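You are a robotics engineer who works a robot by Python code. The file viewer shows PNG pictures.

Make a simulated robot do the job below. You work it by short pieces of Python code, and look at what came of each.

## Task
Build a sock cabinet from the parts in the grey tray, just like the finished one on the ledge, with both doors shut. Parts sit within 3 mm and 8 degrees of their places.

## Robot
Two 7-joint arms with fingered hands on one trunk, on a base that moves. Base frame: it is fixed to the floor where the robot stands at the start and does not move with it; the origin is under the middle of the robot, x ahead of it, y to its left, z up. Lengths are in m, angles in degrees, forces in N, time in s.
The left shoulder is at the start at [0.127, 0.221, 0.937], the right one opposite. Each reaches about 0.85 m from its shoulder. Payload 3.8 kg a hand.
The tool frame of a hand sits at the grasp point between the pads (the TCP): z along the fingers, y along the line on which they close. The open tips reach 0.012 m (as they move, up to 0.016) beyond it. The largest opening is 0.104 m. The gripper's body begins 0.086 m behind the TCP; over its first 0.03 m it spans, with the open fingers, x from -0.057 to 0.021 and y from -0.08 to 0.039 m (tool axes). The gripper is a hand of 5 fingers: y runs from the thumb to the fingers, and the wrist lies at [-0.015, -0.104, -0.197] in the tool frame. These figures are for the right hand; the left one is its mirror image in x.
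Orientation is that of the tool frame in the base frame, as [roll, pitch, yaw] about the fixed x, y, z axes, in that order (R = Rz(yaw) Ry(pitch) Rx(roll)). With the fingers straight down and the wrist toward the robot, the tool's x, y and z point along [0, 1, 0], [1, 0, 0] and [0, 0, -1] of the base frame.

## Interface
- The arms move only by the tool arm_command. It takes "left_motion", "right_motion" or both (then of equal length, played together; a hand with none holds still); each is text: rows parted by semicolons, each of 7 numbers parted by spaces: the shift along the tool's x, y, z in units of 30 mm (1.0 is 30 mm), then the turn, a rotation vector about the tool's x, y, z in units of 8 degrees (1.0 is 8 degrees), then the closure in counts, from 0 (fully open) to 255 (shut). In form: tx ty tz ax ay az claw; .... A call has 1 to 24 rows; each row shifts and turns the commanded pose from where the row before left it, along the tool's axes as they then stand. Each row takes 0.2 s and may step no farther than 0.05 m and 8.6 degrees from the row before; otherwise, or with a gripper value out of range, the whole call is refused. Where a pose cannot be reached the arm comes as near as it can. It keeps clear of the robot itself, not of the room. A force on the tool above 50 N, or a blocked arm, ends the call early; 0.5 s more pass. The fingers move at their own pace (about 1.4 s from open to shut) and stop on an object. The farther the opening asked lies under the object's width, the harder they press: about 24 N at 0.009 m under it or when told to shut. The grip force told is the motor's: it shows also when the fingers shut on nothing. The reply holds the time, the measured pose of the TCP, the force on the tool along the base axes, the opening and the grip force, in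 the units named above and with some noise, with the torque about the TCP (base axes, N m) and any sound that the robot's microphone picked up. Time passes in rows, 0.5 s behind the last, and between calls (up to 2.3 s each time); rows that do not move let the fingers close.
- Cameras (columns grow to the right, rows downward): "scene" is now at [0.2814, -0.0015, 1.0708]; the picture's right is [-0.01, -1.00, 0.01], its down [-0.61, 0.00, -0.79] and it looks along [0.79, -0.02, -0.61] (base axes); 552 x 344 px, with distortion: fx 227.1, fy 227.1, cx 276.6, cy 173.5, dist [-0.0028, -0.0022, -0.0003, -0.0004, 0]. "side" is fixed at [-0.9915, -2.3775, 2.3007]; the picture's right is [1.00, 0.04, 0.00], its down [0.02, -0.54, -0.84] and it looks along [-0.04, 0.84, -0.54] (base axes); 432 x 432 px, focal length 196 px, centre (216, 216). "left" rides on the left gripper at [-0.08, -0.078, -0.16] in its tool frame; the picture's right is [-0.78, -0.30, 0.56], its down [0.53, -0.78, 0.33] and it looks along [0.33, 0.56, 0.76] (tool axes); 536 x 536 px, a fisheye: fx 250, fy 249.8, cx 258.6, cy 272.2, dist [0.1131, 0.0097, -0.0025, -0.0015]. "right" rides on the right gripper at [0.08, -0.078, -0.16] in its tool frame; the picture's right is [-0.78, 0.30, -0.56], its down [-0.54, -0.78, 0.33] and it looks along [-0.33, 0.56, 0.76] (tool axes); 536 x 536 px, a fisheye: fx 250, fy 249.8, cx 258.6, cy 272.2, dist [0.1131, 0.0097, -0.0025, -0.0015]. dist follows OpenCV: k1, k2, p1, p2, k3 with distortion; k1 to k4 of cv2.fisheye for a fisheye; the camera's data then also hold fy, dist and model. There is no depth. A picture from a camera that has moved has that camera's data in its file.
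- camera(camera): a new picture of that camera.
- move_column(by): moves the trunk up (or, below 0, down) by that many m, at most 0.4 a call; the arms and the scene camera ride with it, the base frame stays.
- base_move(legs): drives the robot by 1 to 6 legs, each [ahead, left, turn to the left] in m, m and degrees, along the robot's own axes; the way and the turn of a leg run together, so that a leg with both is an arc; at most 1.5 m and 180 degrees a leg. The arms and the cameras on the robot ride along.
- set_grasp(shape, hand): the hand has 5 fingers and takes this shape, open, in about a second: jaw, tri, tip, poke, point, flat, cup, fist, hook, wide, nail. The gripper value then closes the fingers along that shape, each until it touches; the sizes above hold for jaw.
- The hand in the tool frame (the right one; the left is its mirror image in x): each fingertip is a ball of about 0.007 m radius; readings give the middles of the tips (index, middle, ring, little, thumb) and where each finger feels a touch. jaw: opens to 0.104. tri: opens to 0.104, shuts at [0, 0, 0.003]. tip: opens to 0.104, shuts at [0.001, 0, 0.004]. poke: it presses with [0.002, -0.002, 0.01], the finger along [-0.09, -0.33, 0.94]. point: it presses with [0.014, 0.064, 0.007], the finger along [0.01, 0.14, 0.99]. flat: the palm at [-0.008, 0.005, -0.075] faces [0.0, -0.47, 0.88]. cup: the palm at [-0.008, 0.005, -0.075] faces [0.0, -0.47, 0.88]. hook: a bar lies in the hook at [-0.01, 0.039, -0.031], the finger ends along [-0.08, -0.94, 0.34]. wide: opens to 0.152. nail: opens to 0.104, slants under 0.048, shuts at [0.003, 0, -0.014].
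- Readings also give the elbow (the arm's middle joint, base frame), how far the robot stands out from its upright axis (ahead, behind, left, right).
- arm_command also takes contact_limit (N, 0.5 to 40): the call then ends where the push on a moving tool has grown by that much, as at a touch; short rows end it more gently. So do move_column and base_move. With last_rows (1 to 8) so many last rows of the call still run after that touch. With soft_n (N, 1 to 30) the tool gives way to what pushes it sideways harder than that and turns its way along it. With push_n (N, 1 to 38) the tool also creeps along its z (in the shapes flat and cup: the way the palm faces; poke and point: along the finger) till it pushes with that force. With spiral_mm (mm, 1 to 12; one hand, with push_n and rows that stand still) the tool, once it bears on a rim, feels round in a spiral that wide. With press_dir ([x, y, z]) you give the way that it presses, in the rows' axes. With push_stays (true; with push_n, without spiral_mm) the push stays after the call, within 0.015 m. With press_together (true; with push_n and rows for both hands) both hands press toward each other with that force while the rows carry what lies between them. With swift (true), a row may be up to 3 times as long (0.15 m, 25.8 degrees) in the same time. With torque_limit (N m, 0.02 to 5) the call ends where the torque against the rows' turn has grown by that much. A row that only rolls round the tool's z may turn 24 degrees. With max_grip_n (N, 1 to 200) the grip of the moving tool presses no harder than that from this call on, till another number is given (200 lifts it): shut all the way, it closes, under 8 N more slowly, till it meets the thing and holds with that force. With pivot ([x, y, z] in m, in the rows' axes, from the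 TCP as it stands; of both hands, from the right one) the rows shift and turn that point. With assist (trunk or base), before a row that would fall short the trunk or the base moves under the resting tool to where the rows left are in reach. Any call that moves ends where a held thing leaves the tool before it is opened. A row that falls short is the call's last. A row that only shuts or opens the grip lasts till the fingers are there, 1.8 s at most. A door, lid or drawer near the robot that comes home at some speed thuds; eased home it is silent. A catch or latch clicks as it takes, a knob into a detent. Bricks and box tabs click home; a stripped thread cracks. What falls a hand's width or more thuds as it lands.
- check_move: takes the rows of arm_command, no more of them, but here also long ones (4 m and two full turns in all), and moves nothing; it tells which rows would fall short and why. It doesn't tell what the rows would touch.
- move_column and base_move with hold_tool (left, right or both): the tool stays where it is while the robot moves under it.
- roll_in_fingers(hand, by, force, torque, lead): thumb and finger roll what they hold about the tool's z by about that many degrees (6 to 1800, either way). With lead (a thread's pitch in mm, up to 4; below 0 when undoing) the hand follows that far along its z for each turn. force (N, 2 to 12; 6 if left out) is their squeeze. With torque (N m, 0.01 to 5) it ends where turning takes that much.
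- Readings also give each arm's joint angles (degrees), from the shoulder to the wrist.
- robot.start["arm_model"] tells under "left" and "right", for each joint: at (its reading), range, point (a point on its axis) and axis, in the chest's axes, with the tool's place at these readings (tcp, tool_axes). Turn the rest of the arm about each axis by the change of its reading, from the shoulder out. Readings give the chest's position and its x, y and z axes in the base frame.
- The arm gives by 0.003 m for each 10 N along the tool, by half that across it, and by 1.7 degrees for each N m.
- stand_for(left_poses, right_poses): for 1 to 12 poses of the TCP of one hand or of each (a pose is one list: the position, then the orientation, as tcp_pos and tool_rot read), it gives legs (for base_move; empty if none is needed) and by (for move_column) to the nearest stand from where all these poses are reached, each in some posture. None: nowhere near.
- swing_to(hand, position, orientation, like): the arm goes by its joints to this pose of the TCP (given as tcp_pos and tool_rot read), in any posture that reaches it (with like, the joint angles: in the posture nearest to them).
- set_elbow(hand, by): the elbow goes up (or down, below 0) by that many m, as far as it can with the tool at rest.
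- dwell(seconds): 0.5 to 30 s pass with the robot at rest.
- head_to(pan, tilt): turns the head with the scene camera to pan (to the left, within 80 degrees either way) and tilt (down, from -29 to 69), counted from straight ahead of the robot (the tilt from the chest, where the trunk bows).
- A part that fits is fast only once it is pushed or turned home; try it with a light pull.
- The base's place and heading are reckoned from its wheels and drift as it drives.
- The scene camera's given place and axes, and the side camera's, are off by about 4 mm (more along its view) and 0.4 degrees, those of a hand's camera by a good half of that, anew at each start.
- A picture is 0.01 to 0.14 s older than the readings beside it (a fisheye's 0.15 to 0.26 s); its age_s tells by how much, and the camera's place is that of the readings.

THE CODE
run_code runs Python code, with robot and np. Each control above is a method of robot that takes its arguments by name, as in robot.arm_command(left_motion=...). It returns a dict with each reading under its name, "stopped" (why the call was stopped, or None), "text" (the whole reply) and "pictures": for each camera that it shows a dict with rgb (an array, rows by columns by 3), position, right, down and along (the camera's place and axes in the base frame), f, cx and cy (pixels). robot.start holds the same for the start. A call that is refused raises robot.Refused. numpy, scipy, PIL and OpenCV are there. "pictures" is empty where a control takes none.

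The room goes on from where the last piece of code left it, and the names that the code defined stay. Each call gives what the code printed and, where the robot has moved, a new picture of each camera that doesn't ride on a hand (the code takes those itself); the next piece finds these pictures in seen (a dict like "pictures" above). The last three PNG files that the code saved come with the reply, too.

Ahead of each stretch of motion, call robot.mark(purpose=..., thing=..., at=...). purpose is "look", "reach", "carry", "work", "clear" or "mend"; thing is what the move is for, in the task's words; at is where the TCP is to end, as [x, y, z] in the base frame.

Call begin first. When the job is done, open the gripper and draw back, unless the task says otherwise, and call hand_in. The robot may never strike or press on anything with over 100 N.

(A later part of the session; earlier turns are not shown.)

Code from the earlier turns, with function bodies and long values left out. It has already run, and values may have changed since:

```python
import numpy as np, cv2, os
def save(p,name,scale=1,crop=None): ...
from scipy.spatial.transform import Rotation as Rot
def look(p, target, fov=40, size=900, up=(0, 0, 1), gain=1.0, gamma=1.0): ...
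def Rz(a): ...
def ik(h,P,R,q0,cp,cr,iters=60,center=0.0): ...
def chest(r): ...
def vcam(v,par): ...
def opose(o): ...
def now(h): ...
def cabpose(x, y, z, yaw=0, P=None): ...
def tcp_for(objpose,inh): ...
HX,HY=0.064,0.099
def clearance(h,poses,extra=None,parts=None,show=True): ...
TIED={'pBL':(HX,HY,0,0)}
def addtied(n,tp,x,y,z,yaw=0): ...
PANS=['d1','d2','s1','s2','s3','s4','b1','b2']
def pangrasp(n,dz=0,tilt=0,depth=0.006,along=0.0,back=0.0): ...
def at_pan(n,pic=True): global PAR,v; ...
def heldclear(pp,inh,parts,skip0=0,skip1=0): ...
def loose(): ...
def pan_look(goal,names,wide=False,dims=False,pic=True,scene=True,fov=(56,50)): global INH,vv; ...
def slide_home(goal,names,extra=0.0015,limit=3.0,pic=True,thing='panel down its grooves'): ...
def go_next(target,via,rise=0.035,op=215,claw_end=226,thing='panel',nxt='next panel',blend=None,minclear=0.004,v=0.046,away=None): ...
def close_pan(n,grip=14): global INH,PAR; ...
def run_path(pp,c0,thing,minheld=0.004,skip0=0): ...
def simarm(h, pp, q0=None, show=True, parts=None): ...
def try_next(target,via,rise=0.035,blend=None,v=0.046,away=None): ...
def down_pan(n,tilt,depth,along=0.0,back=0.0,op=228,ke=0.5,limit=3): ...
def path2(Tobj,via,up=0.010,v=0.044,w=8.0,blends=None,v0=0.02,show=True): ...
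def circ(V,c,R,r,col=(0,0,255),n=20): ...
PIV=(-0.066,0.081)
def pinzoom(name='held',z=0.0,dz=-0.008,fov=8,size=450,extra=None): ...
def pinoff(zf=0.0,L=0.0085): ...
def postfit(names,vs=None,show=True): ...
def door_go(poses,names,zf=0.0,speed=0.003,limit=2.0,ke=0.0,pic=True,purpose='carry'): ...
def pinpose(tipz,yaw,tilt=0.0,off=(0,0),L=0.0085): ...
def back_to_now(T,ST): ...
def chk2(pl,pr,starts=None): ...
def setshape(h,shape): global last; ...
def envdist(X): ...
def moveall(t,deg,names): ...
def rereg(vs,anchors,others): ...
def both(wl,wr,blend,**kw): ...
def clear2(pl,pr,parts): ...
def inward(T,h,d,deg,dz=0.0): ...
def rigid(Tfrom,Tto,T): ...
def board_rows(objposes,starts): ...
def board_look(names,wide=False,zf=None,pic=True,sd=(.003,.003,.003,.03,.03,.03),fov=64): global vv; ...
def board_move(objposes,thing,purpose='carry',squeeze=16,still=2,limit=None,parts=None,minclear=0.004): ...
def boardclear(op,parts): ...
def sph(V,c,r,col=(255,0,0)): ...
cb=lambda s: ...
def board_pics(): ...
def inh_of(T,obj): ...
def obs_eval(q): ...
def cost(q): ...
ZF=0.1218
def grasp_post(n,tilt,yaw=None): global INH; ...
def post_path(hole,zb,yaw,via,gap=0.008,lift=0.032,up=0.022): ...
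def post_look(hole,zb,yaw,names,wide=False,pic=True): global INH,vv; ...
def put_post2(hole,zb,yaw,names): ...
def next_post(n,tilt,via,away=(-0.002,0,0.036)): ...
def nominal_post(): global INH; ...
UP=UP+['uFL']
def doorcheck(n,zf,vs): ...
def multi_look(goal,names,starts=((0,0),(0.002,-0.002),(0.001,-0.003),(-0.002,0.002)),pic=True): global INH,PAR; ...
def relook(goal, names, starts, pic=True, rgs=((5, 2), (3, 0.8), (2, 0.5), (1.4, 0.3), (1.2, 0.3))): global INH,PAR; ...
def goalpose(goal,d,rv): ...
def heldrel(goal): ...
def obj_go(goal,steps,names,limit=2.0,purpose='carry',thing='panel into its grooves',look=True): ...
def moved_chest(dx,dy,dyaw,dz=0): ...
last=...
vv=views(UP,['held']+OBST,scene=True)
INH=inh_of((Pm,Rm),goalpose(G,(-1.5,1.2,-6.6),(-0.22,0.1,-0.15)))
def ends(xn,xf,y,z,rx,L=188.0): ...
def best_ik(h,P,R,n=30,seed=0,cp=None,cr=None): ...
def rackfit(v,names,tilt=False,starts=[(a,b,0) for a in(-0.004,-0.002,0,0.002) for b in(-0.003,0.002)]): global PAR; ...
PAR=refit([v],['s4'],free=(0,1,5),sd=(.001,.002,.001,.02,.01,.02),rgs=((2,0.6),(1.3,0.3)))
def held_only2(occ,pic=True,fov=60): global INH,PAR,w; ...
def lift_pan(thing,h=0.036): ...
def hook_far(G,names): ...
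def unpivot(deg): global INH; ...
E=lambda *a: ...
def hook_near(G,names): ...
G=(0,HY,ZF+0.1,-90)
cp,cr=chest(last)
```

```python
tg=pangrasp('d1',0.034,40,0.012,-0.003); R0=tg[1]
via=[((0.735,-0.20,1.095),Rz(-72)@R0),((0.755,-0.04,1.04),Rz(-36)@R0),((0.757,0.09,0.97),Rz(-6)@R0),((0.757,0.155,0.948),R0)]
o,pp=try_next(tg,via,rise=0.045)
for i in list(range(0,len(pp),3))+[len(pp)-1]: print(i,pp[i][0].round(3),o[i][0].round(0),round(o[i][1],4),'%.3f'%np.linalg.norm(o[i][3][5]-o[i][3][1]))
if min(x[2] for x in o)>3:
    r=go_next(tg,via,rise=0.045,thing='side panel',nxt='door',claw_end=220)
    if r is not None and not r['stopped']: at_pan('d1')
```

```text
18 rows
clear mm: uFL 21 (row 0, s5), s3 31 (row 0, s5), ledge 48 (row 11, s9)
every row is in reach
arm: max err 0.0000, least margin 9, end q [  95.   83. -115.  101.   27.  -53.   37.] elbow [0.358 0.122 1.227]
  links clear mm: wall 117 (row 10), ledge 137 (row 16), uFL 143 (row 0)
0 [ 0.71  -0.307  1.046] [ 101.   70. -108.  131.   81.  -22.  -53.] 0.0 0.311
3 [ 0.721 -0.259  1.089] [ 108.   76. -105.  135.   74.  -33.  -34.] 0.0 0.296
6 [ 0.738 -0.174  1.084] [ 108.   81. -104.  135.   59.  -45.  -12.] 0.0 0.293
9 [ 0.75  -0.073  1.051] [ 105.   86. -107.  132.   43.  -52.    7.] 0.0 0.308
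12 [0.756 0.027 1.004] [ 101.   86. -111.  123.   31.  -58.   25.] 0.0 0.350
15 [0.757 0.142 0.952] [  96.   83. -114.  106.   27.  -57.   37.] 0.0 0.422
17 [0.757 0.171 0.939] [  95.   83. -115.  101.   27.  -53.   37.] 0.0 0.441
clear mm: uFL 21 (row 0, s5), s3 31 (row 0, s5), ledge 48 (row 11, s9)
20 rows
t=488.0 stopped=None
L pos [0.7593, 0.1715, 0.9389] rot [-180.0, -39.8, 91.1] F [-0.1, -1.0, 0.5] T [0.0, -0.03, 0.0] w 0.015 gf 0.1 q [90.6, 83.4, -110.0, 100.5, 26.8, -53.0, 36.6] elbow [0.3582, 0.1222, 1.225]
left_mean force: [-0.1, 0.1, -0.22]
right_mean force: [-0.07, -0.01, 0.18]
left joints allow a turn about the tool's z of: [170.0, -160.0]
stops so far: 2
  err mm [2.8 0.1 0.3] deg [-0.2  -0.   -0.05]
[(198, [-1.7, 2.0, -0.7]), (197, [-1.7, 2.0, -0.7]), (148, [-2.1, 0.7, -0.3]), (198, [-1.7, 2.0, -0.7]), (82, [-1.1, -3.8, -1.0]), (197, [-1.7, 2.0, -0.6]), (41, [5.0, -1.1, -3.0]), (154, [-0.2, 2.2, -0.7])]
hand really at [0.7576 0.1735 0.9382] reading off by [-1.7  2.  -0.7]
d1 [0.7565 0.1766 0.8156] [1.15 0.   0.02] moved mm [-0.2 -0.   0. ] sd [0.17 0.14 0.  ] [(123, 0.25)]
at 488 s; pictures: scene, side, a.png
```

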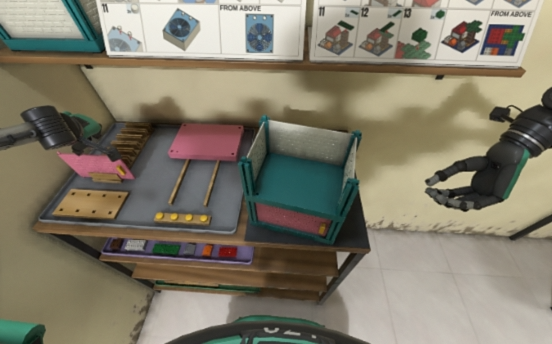

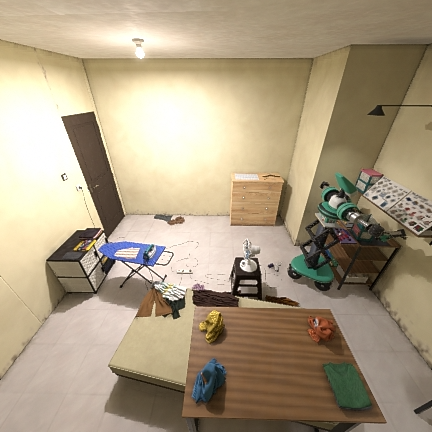

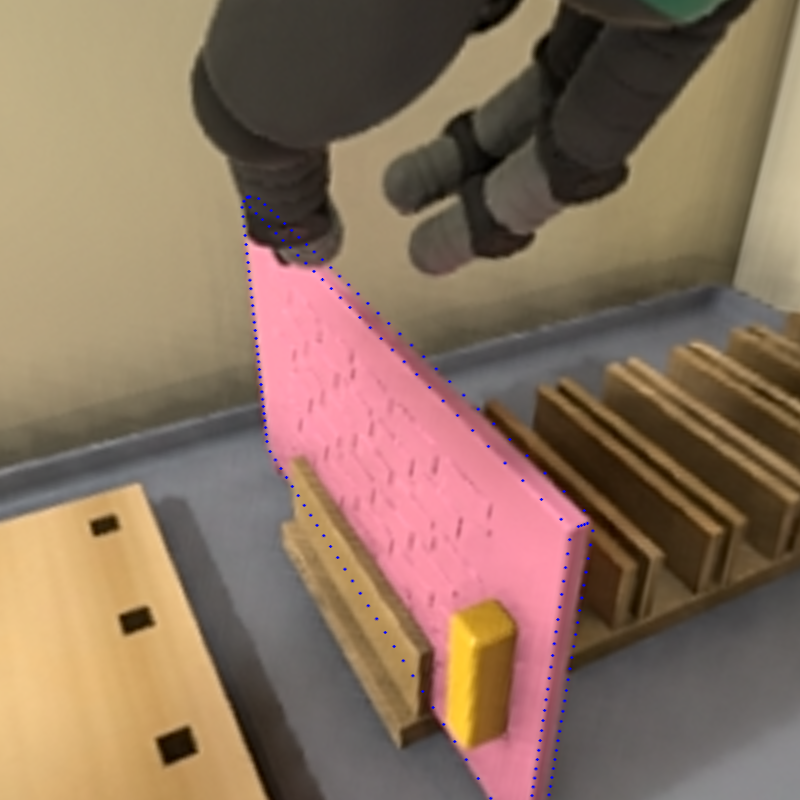

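```python
if down_pan('d1',40,0.012,along=-0.003,back=0.0003,ke=0.5,op=224):
    close_pan('d1')
    if last['left_touch'][0] and last['left_touch'][1] and last['left_touch'][4]:
        if lift_pan('door',0.048): held_only2(PANS+loose(),fov=75)
```

```text
clear mm: ledge 102 (row 0, s6), model 120 (row 0, s6), wall 127 (row 0, s9)
t=489.8 stopped=None
L pos [0.758, 0.1692, 0.9042] rot [179.8, -40.3, 91.1] F [-0.2, -0.3, 0.5] T [0.02, 0.01, -0.02] w 0.0144 gf 0.1 q [86.4, 80.6, -111.3, 97.9, 22.0, -51.2, 43.0] elbow [0.3729, 0.1143, 1.2169]
left joints allow a turn about the tool's z of: [140.0, -160.0]
stops so far: 2
  err mm [ 0.5 -0.1 -0.8] deg [ 0.1  -0.21 -0.1 ]
short of the grip pose by [-0.6 -0.2 -1.1]
t=491.3 stopped=None
L pos [0.7578, 0.1693, 0.9042] rot [179.8, -40.3, 91.1] F [0.0, 0.3, 0.4] T [0.0, -0.06, -0.01] w 0.0027 gf 13.9 q [86.4, 80.6, -111.3, 97.9, 22.0, -51.2, 43.0] elbow [0.3702, 0.121, 1.2174]
left_mean force: [0.29, -0.15, 0.01]
left_touch: [[-0.0084, 0.0019, 0.0048], [0.0092, 0.0031, 0.0028], -, -, [-0.0002, -0.0028, 0.0016]]
right_mean force: [-0.22, -0.22, -0.25]
left joints allow a turn about the tool's z of: [140.0, -160.0]
stops so far: 2
  err mm [ 0.2  0.1 -0.5] deg [ 0.14 -0.23 -0.08]
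[[-0.009, 0.0063, 0.0037], [0.0096, 0.0071, 0.0032], [0.0252, -0.0075, -0.0597], [0.035, -0.0084, -0.0664], [0.0002, -0.0075, 0.0021]]
[(33, [-0.5, -2.1, -1.1]), (68, [-0.6, 3.4, -1.3]), (33, [-0.5, -2.1, -1.1]), (68, [-0.6, 3.4, -1.3]), (33, [-0.5, -2.1, -1.1]), (68, [-0.6, 3.4, -1.3]), (34, [-0.5, -0.0, -1.3]), (68, [-0.6, 3.4, -1.3])]
hand really at [0.7572 0.1727 0.9029] reading off by [-0.6  3.4 -1.3]
held [0.7575 0.1766 0.8156] [ 0.74  0.   -0.81] moved mm [1.  0.1 0. ] sd [0.15 0.17 0.  ] [(113, 0.48)]
(array([-0.0535,  0.0002,  0.0691]), array([[ 0.0033,  0.7627,  0.6467],
       [ 0.9999,  0.0054, -0.0115],
       [-0.0122,  0.6467, -0.7626]]))
clear mm: ledge 86 (row 4, s6), model 104 (row 4, s6), wall 128 (row 0, s9)
t=492.8 stopped=None
L pos [0.7568, 0.1704, 0.9509] rot [179.8, -40.3, 91.1] F [0.4, -0.4, -1.5] T [0.01, 0.0, 0.02] w 0.0018 gf 14.3 q [89.8, 84.5, -107.3, 102.1, 27.5, -54.6, 34.7] elbow [0.3545, 0.123, 1.2287]
left_mean force: [-0.33, 0.08, -0.9]
left_touch: [[-0.0092, 0.0015, 0.0032], [0.0107, 0.0017, 0.0031], -, -, [-0.0001, -0.003, 0.003]]
right_mean force: [0.35, 0.33, 0.37]
left joints allow a turn about the tool's z of: [180.0, -150.0]
stops so far: 2
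  err mm [-0.5  1.2 -1.8] deg [ 0.11 -0.24 -0.1 ]
[118, 75, 55, 126, 125, 125, 125, 125, 125]
change in hand mm [-0.2 -3.1  1.8] deg [ 3.3 -0.1 -0.1]
at 493 s; pictures: scene, side, a.png
```

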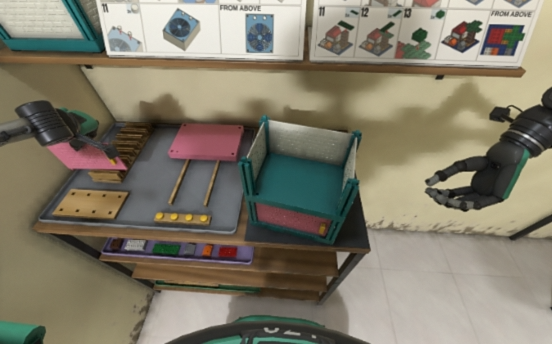

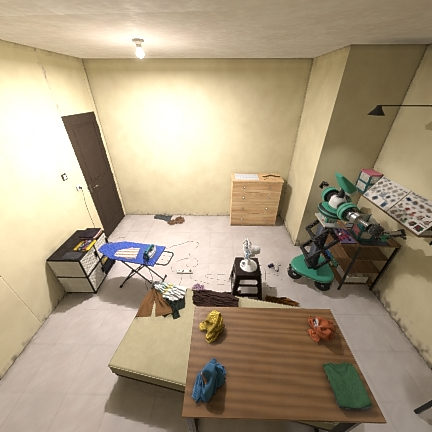

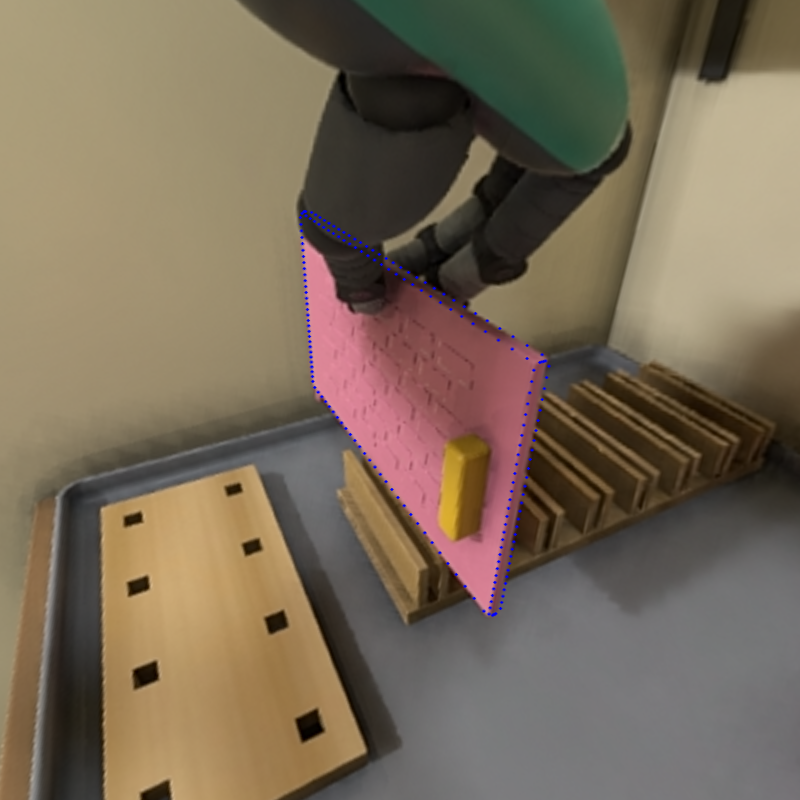

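```python
c0=now('left'); R0=c0[1]; Tt=pinpose(ZF+0.014,-11,0.4,(-0.003,-0.007)); Th=tcp_for(Tt,INH); print(Th[0])
def show_arm(pp,k=3):
    o=simarm('left',pp,show=False)
    for i in list(range(0,len(pp),k))+[len(pp)-1]: print('  ',i,pp[i][0].round(3),o[i][0].round(0),round(o[i][1],4),'%.3f'%np.linalg.norm(o[i][3][5]-o[i][3][1]))
print('front'); viaA=[((0.74,0.0,0.96),0.2),((0.66,-0.14,0.96),0.6),((0.595,-0.24,0.975),1.0),((0.575,-0.36,1.04),1.0),(Th[0]+[-0.03,0,0.008],1.0)]
ppA,c0=path2(Tt,viaA,up=0.004); show_arm(ppA)
print('top'); viaB=[((0.757,0.03,1.03),0.1),((0.745,-0.16,1.178),0.5),((0.69,-0.31,1.182),0.8),(Th[0]+[-0.012,0,0.105],1.0)]
ppB,c0=path2(Tt,viaB,up=0.02,blends=[0.06,0.04,0.05,0.03,0.01]); show_arm(ppB)
```

```text
[ 0.6098 -0.4016  1.0604]
front
19 rows to [ 0.6098 -0.4016  1.0604]
held clear mm: uFL 9 (row 18), mid 11 (row 18), s3 19 (row 18), uFR 25 (row 18), pFL 30 (row 18)
clear mm: uFL 7 (row 11, s8), s3 23 (row 11, s8), uFR 39 (row 18, s7)
left hand would fall short: row 11, 12 (row 11: joint 4 at its end (1 is at the shoulder); short by 0.033 m and 3.0 degrees; another posture of the arm reaches the last pose; with assist the robot looks for a place from which the rows are in reach)
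arm: max err 0.0222, least margin 0, end q [ 109.    4. -102.  124.   59. -111.   80.] elbow [ 0.583 -0.176  1.313]
  links clear mm: uFL 103 (row 7), s3 119 (row 7), wall 120 (row 0)
   0 [0.756 0.162 0.953] [  90.   84. -107.  103.   27.  -56.   35.] 0.0 0.432
   3 [0.746 0.061 0.957] [  90.   80. -107.  117.   24.  -68.   43.] 0.0 0.378
   6 [ 0.707 -0.057  0.96 ] [  88.   72. -108.  131.   20.  -84.   51.] 0.0 0.312
   9 [ 0.643 -0.166  0.964] [  84.   59. -110.  143.   16. -100.   59.] 0.0 0.253
   12 [ 0.589 -0.275  0.994] [  92.   30. -111.  144.   31. -115.   75.] 0.0089 0.250
   15 [ 0.577 -0.381  1.054] [ 108.    5. -102.  131.   61. -115.   86.] 0.0 0.310
   18 [ 0.61  -0.402  1.06 ] [ 109.    4. -102.  124.   59. -111.   80.] 0.0 0.343
   18 [ 0.61  -0.402  1.06 ] [ 109.    4. -102.  124.   59. -111.   80.] 0.0 0.343
top
21 rows to [ 0.6098 -0.4016  1.0604]
held clear mm: uFL 5 (row 16), mid 11 (row 20), s3 18 (row 16), uFR 25 (row 19), pFL 30 (row 20)
clear mm: ledge 31 (row 5, s8), uFR 39 (row 20, s7), poster 45 (row 7, s7)
every row is in reach
arm: max err 0.0000, least margin 0, end q [ 111.    3. -103.  124.   60. -110.   81.] elbow [ 0.581 -0.178  1.321]
  links clear mm: wall 120 (row 0), ledge 136 (row 0), poster 137 (row 3)
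   0 [0.757 0.162 0.957] [  90.   85. -107.  103.   28.  -56.   34.] 0.0 0.432
   3 [0.757 0.07  1.008] [  94.   81. -103.  116.   31.  -72.   35.] 0.0 0.379
   6 [ 0.753 -0.037  1.082] [101.  72. -98. 125.  39. -88.  36.] 0.0 0.340
   9 [ 0.746 -0.14   1.162] [ 108.   56.  -90.  125.   50. -101.   38.] 0.0 0.339
   12 [ 0.708 -0.262  1.181] [ 110.   36.  -87.  125.   56. -111.   48.] 0.0 0.341
   15 [ 0.633 -0.367  1.172] [ 116.   15.  -88.  125.   67. -115.   65.] 0.0 0.342
   18 [ 0.609 -0.402  1.085] [ 113.    5. -100.  125.   63. -111.   78.] 0.0 0.342
   20 [ 0.61  -0.402  1.06 ] [ 111.    3. -103.  124.   60. -110.   81.] 0.0 0.343
at 493 s; pictures: scene, side
```

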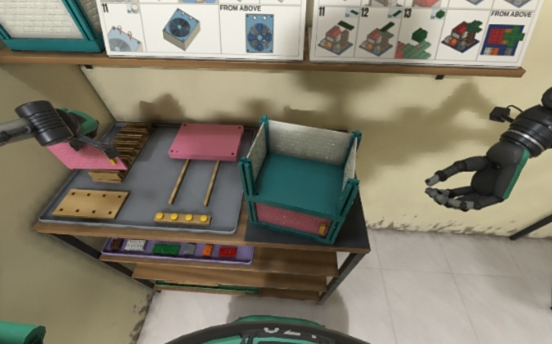

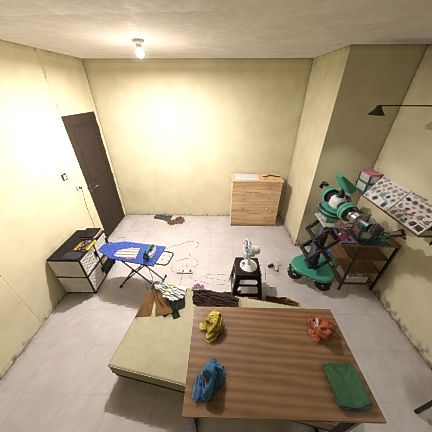

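```python
viaB=[((0.757,0.03,1.03),0.1),((0.745,-0.16,1.18),0.5),((0.69,-0.32,1.186),0.8),(Th[0]+[-0.010,-0.022,0.118],1.0),(Th[0]+[-0.008,-0.012,0.05],1.0)]
pp,c0=path2(Tt,viaB,up=0.012,blends=[0.06,0.04,0.05,0.025,0.02,0.008],v=0.042)
print(heldclear(pp,INH,['uFL','s3','uFR'],skip1=3))
r=run_path(pp,c0,'door',minheld=0.008)
GD=(PIV[0],0,ZF,0)
if r is not None and not r['stopped']:
    pan_look(GD,UP,wide=True,pic=True,fov=(70,50)); pinoff(ZF); save(pinzoom(extra=cabpose(*PIV,ZF)),'b.png')
```

```text
23 rows to [ 0.6098 -0.4016  1.0604]
held clear mm: uFL 9 (row 22), mid 11 (row 22), s3 19 (row 22), uFR 25 (row 22), pFL 30 (row 22)
clear mm: ledge 31 (row 6, s8), uFR 39 (row 22, s7), poster 43 (row 6, s9)
every row is in reach
arm: max err 0.0000, least margin 0, end q [ 111.    3. -103.  124.   61. -110.   81.] elbow [ 0.58  -0.178  1.322]
  links clear mm: wall 120 (row 0), poster 135 (row 3), ledge 136 (row 0)
held clear mm: uFL 22 (row 19), uFR 26 (row 18), s3 32 (row 16), wall 48 (row 0), table 53 (row 0)
0.022243782158879424
held clear mm: uFL 9 (row 22), mid 11 (row 22), s3 19 (row 22), uFR 25 (row 22), pFL 30 (row 22)
clear mm: ledge 31 (row 6, s8), uFR 39 (row 22, s7), poster 43 (row 6, s9)
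t=498.0 stopped=None
L pos [0.6094, -0.4017, 1.0581] rot [177.6, -40.9, 68.8] F [-0.4, 0.0, -0.5] T [-0.02, -0.01, 0.0] w 0.0021 gf 14.2 q [126.3, -1.4, -110.0, 124.0, 71.7, -96.7, 86.7] elbow [0.5476, -0.202, 1.387]
left_mean force: [0.11, 0.3, -0.47]
left_touch: [[-0.0085, 0.0016, 0.0029], [0.0102, 0.0017, 0.0037], -, -, [0.0009, -0.0028, 0.0033]]
right_mean force: [-0.59, -0.18, -0.05]
left joints allow a turn about the tool's z of: [190.0, -50.0]
stops so far: 2
  err mm [-0.4 -0.1 -2.3] deg [ 0.11 -0.12  0.2 ]
held [ 0.6101 -0.3956  0.9699] [-21.51   0.16   1.78] moved [-1.4  0.5  0.5] sd [0.56 0.54 0.55]
base [ 0.6959 -0.405   0.8175] [-10.08] moved [-0.1  0.5  0.4] sd [0.54 0.53 0.53]
  view left [-0.4 -0.7  0.   1.  -0.7  0.2] [('held', 115, 0.2), ('mid', 14, 0.32), ('uBR', 26, 0.42), ('uFR', 81, 0.13), ('uFL', 66, 0.14), ('b1', 33, 0.48), ('s4', 80, 0.25), ('s3', 8, 0.55)]
  view right [-0.2 -0.3  0.8 -1.  -0.8 -3. ] [('held', 66, 0.13), ('mid', 55, 0.53), ('uBL', 11, 0.34), ('uBR', 139, 0.23), ('uFR', 82, 0.13), ('uFL', 7, 0.75), ('b1', 62, 0.16), ('s4', 55, 0.23), ('s3', 40, 0.29)]
  view scene [ 0.3  0.1  0.  -0.3  0.  -0.1] [('held', 79, 0.16), ('mid', 21, 0.38), ('uBL', 61, 0.33), ('uFL', 83, 0.18), ('b1', 38, 0.56), ('s4', 8, 0.61), ('s3', 28, 0.28)]
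lower corners off mm [[-37.26, -4.08, 19.57], [-2.86, -7.52, 20.06]] rot [  0.34   1.76 -11.43]
pin tip off mm [-4.26 -7.33 11.55] top pin off [-0.82 -8.36]
at 498 s; pictures: scene, side, a.png, b.png
```

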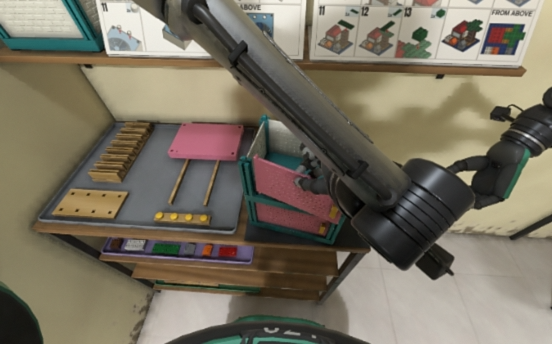

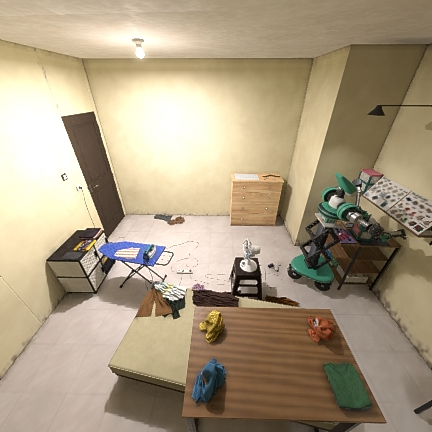

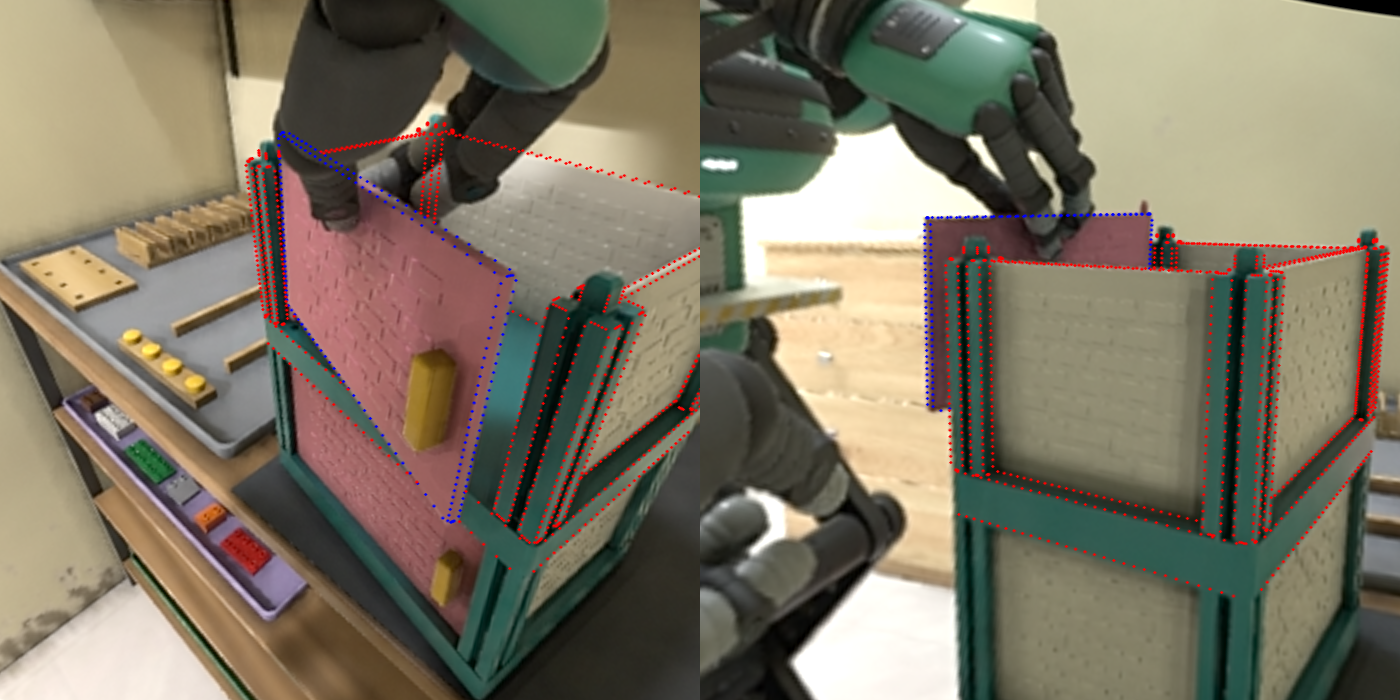

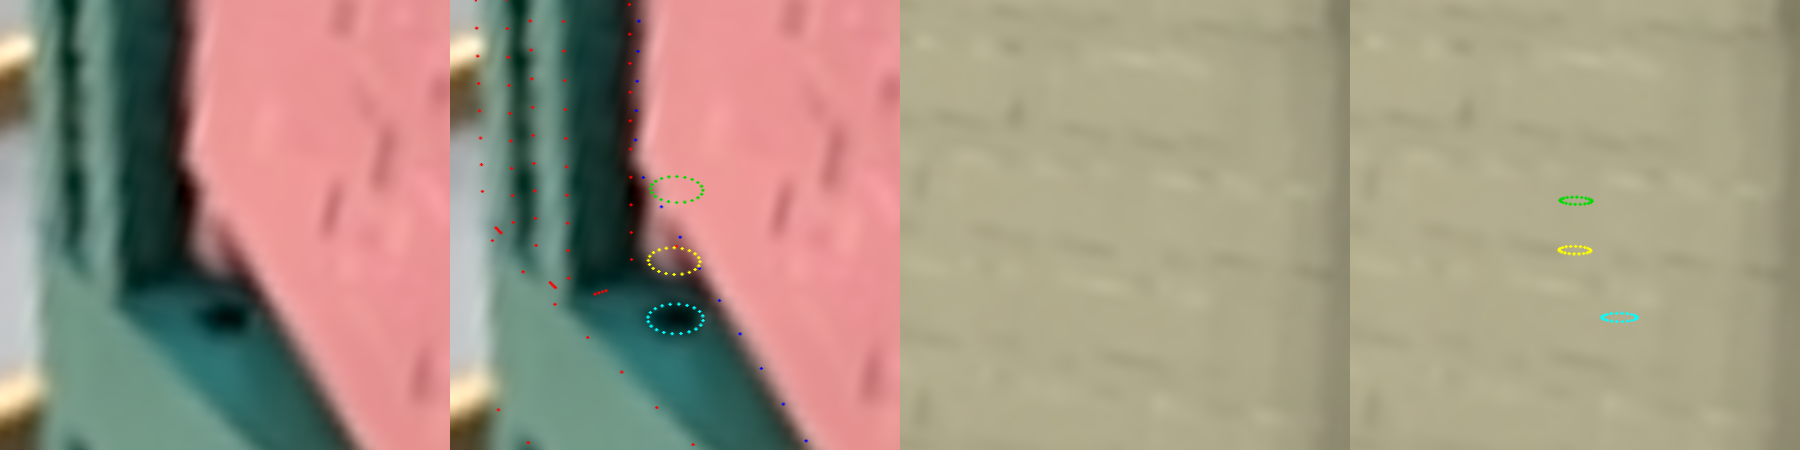

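```python
o=door_go([pinpose(ZF+0.007,-9.5,0.1),pinpose(ZF+0.0018,-9,0.1)],UP,zf=ZF,ke=0.3)
def pinpics():
    c=cabpose(*PIV,ZF)[0]; ims=[]
    for w_,f_ in((vv[0],8),(vv[2],7)):
        q=vcam(w_,PAR); ims.append(look(q,c+[0,0,0.004],f_,450,gain=1.6,gamma=0.8)['rgb']); V=look(q,c+[0,0,0.004],f_,450,gain=1.6,gamma=0.8)
        ch,R=opose(PAR['held']); t=ch+R@np.array([0,0.081,0]); circ(V,t,R,0.0025,(0,220,0)); circ(V,t-R[:,2]*0.0085,R,0.0025,(255,255,0)); circ(V,*cabpose(*PIV,ZF),0.0028,(0,255,255)); ims.append(V['rgb'])
    save(np.hstack(ims),'b.png')
pinpics()
```

```text
clear mm: uFR 38 (row 6, s7), s4 46 (row 6, s7), uBR 109 (row 6, s7)
t=500.0 stopped=None
L pos [0.6152, -0.3943, 1.0493] rot [175.4, -40.7, 72.6] F [-0.2, -0.5, -0.9] T [0.02, 0.02, 0.01] w 0.0009 gf 14.0 q [125.4, -1.6, -112.2, 124.1, 70.2, -97.5, 90.0] elbow [0.5505, -0.2032, 1.38]
left_mean force: [-0.42, 0.24, -1.03]
left_touch: [[-0.0079, 0.0021, 0.003], [0.0088, 0.0017, 0.0035], -, -, [0.0008, -0.0031, 0.0028]]
right_mean force: [-0.4, 0.45, 0.03]
left joints allow a turn about the tool's z of: [190.0, -50.0]
stops so far: 2
  err mm [-0.4  1.1 -1.2] deg [0.07 0.08 0.11]
lower corners off mm [[-28.82, 3.36, 11.37], [1.12, 0.75, 10.57]] rot [-0.28 -0.19 -9.94]
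pin tip off mm [0.15 0.79 2.1 ] top pin off [-0.18  1.39]
at 500 s; pictures: scene, side, a.png, b.png
```

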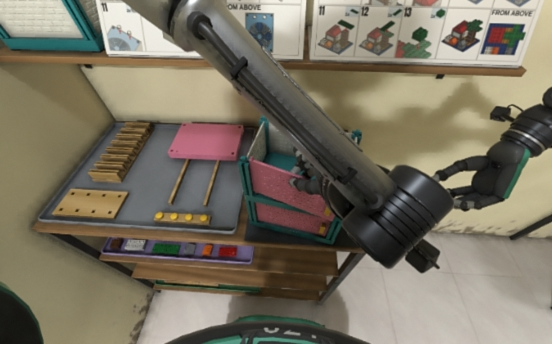

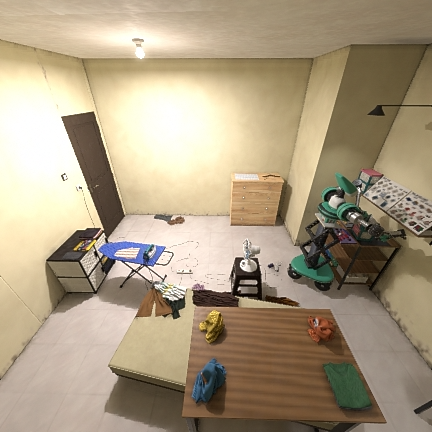

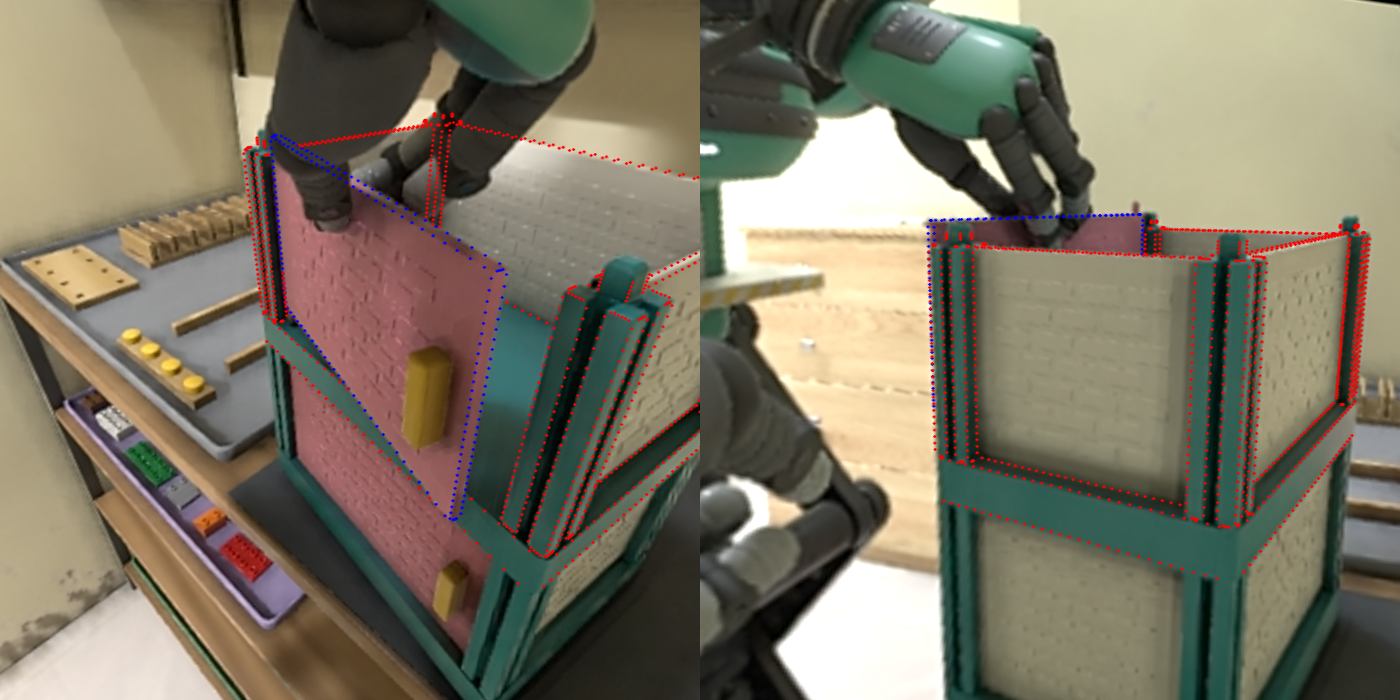

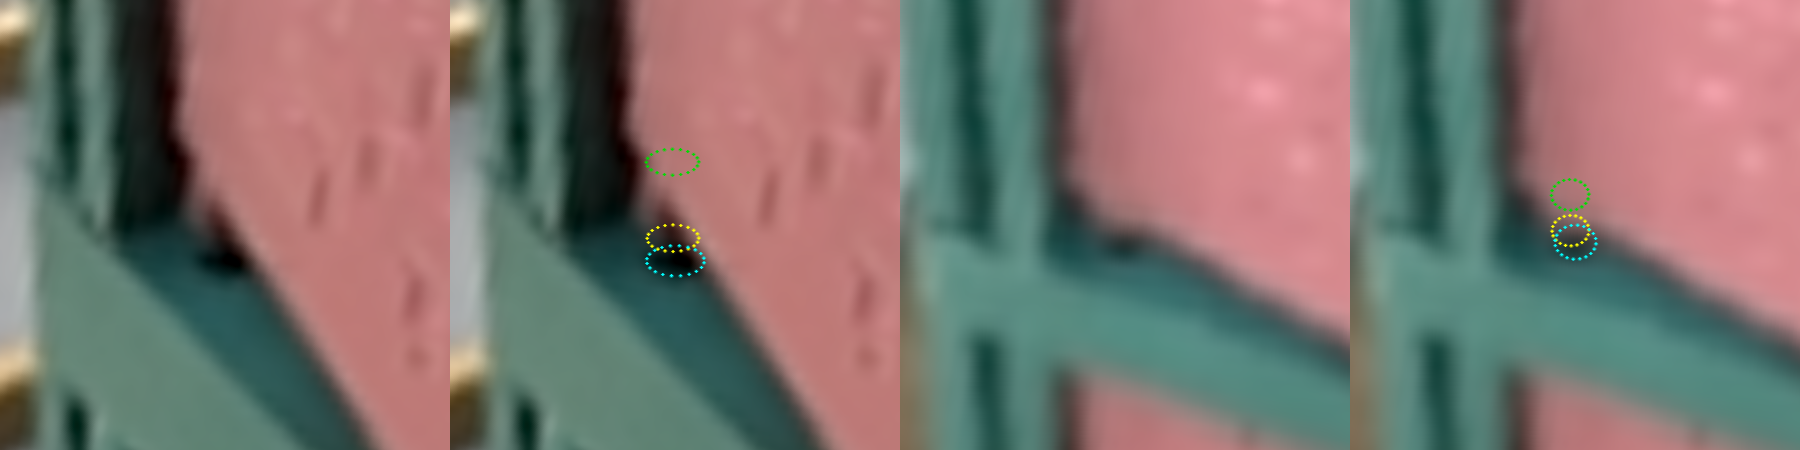

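```python
o=door_go([pinpose(ZF+0.0005,-9.8,-0.1),pinpose(ZF-0.006,-9.5,-0.1)],UP,zf=ZF,ke=0.5,speed=0.002,purpose='work'); pinpics()
```

```text
clear mm: uFR 31 (row 5, s7), s4 39 (row 5, s7), uBR 104 (row 5, s7)
t=501.8 stopped=None
L pos [0.6167, -0.3953, 1.0416] rot [175.3, -40.9, 73.2] F [0.1, 0.6, -0.9] T [0.01, 0.0, 0.0] w 0.0009 gf 14.3 q [121.0, -1.5, -111.8, 123.0, 67.3, -100.4, 89.8] elbow [0.562, -0.2023, 1.3648]
left_mean force: [0.33, -0.41, -0.57]
left_touch: [[-0.0079, 0.0015, 0.0035], [0.0095, 0.0015, 0.0028], -, -, [0.0007, -0.0029, 0.0033]]
right_mean force: [0.16, -0.31, 0.15]
left joints allow a turn about the tool's z of: [190.0, -50.0]
stops so far: 2
  err mm [0.7 0.8 0.1] deg [ 0.03 -0.21  0.21]
lower corners off mm [[-25.56, 1.3, 2.84], [1.58, -0.83, 2.67]] rot [-0.12 -0.79 -9.  ]
pin tip off mm [ 0.8  -0.79 -5.83] top pin off [-0.76 -0.42]
at 502 s; pictures: scene, side, a.png, b.png
```

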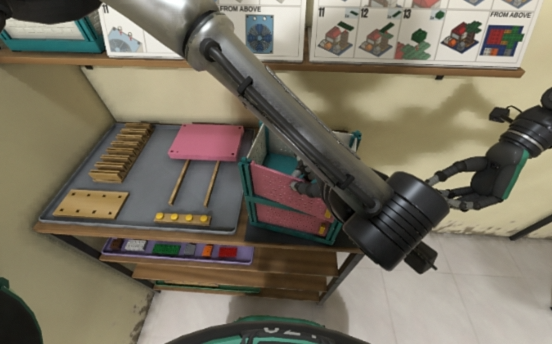

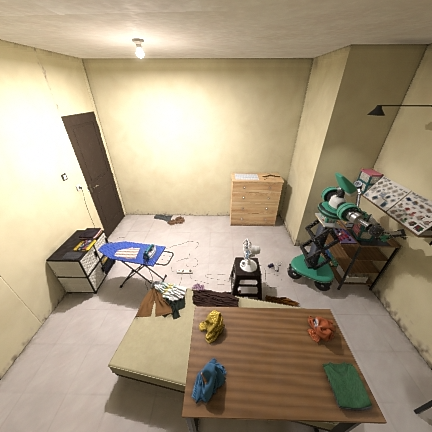

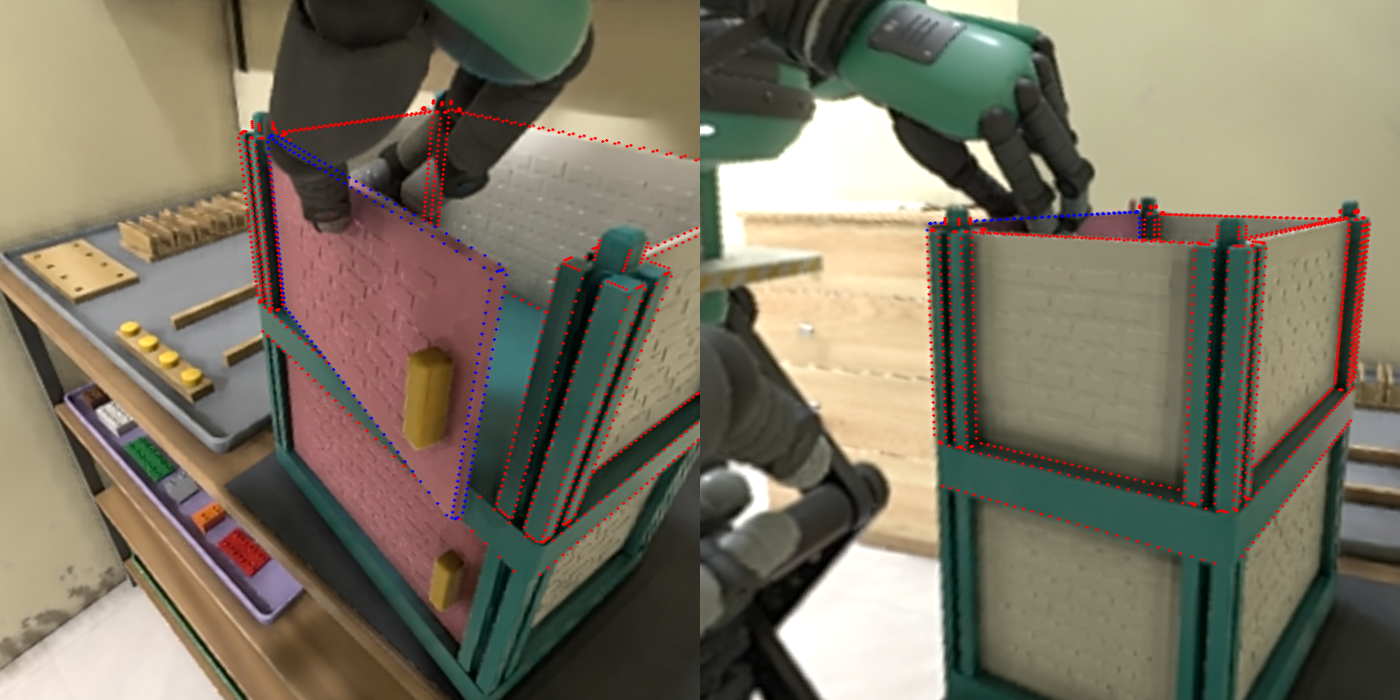

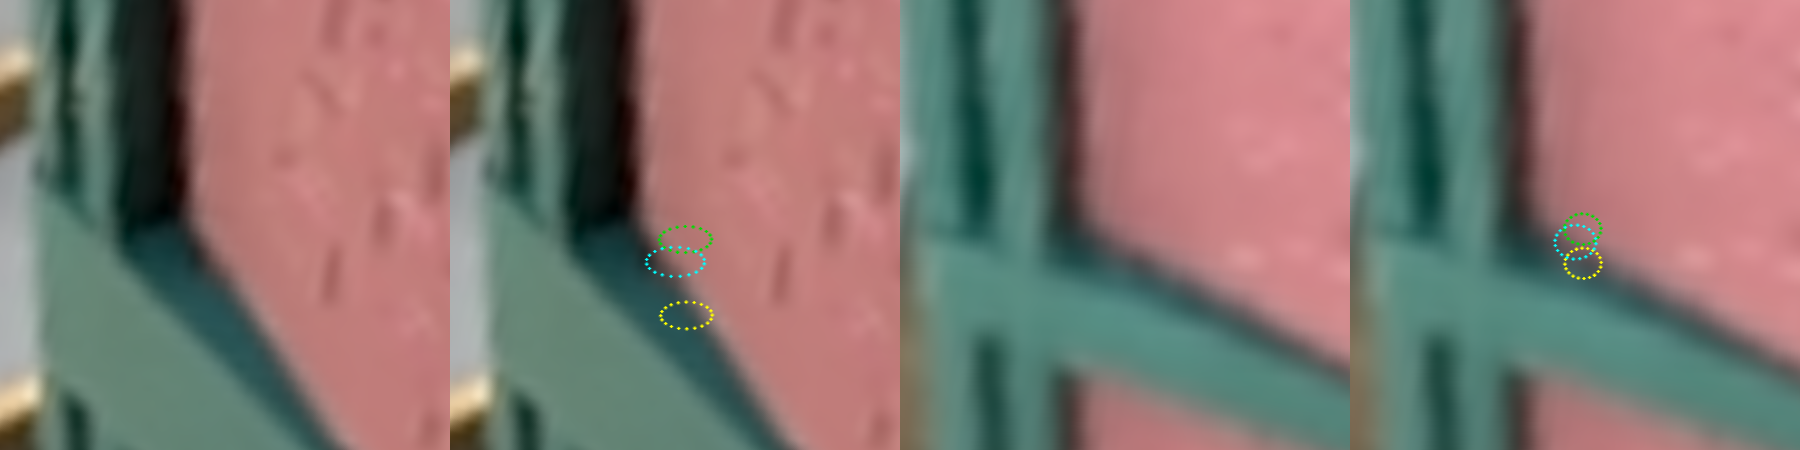

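```python
of=(0.0004,-0.0003)
o=door_go([pinpose(ZF-0.006,-6,-0.15,of),pinpose(ZF-0.006,-3,-0.15,of),pinpose(ZF-0.0062,-0.3,-0.1,of),pinpose(ZF-0.0082,0,0,of)],UP,zf=ZF,ke=0.0,speed=0.003,purpose='work'); pinpics(); postfit(['uFR','uFL'])
```

```text
clear mm: uFR 31 (row 7, s5), s4 39 (row 0, s7), uBR 84 (row 7, s7)
t=504.2 stopped=stopped in row 10 (left hand): the force on the tool changed by as much as was asked; the commanded pose now lies on the row's line, as far along as the tool got
L pos [0.6303, -0.3989, 1.039] rot [176.4, -40.8, 81.3] F [0.0, -0.1, 1.5] T [0.02, 0.01, 0.03] w 0.0009 gf 14.0 q [112.4, -1.4, -108.4, 114.7, 66.4, -108.9, 88.1] elbow [0.5769, -0.2002, 1.3268]
left_mean force: [0.46, -0.69, 1.62]
left_touch: [[-0.0082, 0.0012, 0.0022], [0.0097, 0.0023, 0.0022], -, -, [0.0018, -0.0037, 0.003]]
right_mean force: [-0.71, 0.06, -0.19]
left joints allow a turn about the tool's z of: [180.0, -40.0]
stops so far: 2
stopped in row 10 (left hand): the force on the tool changed by as much as was asked; the commanded pose now lies on the row's line, as far along as the tool got
  err mm [0.3 0.7 0.1] deg [-0.1  -0.14 -0.  ]
lower corners off mm [[-0.03, -0.19, 0.54], [0.27, -0.19, 0.42]] rot [-0.04 -0.08 -0.1 ]
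pin tip off mm [ 0.28 -0.2  -8.07] top pin off [ 0.12 -0.12]
uFR foot [-0.2  0.1] tenon [ 0.1 -0.1]
uFL foot [-0.1  0.1] tenon [-1.4 -0. ]
at 505 s; pictures: scene, side, a.png, b.png
```

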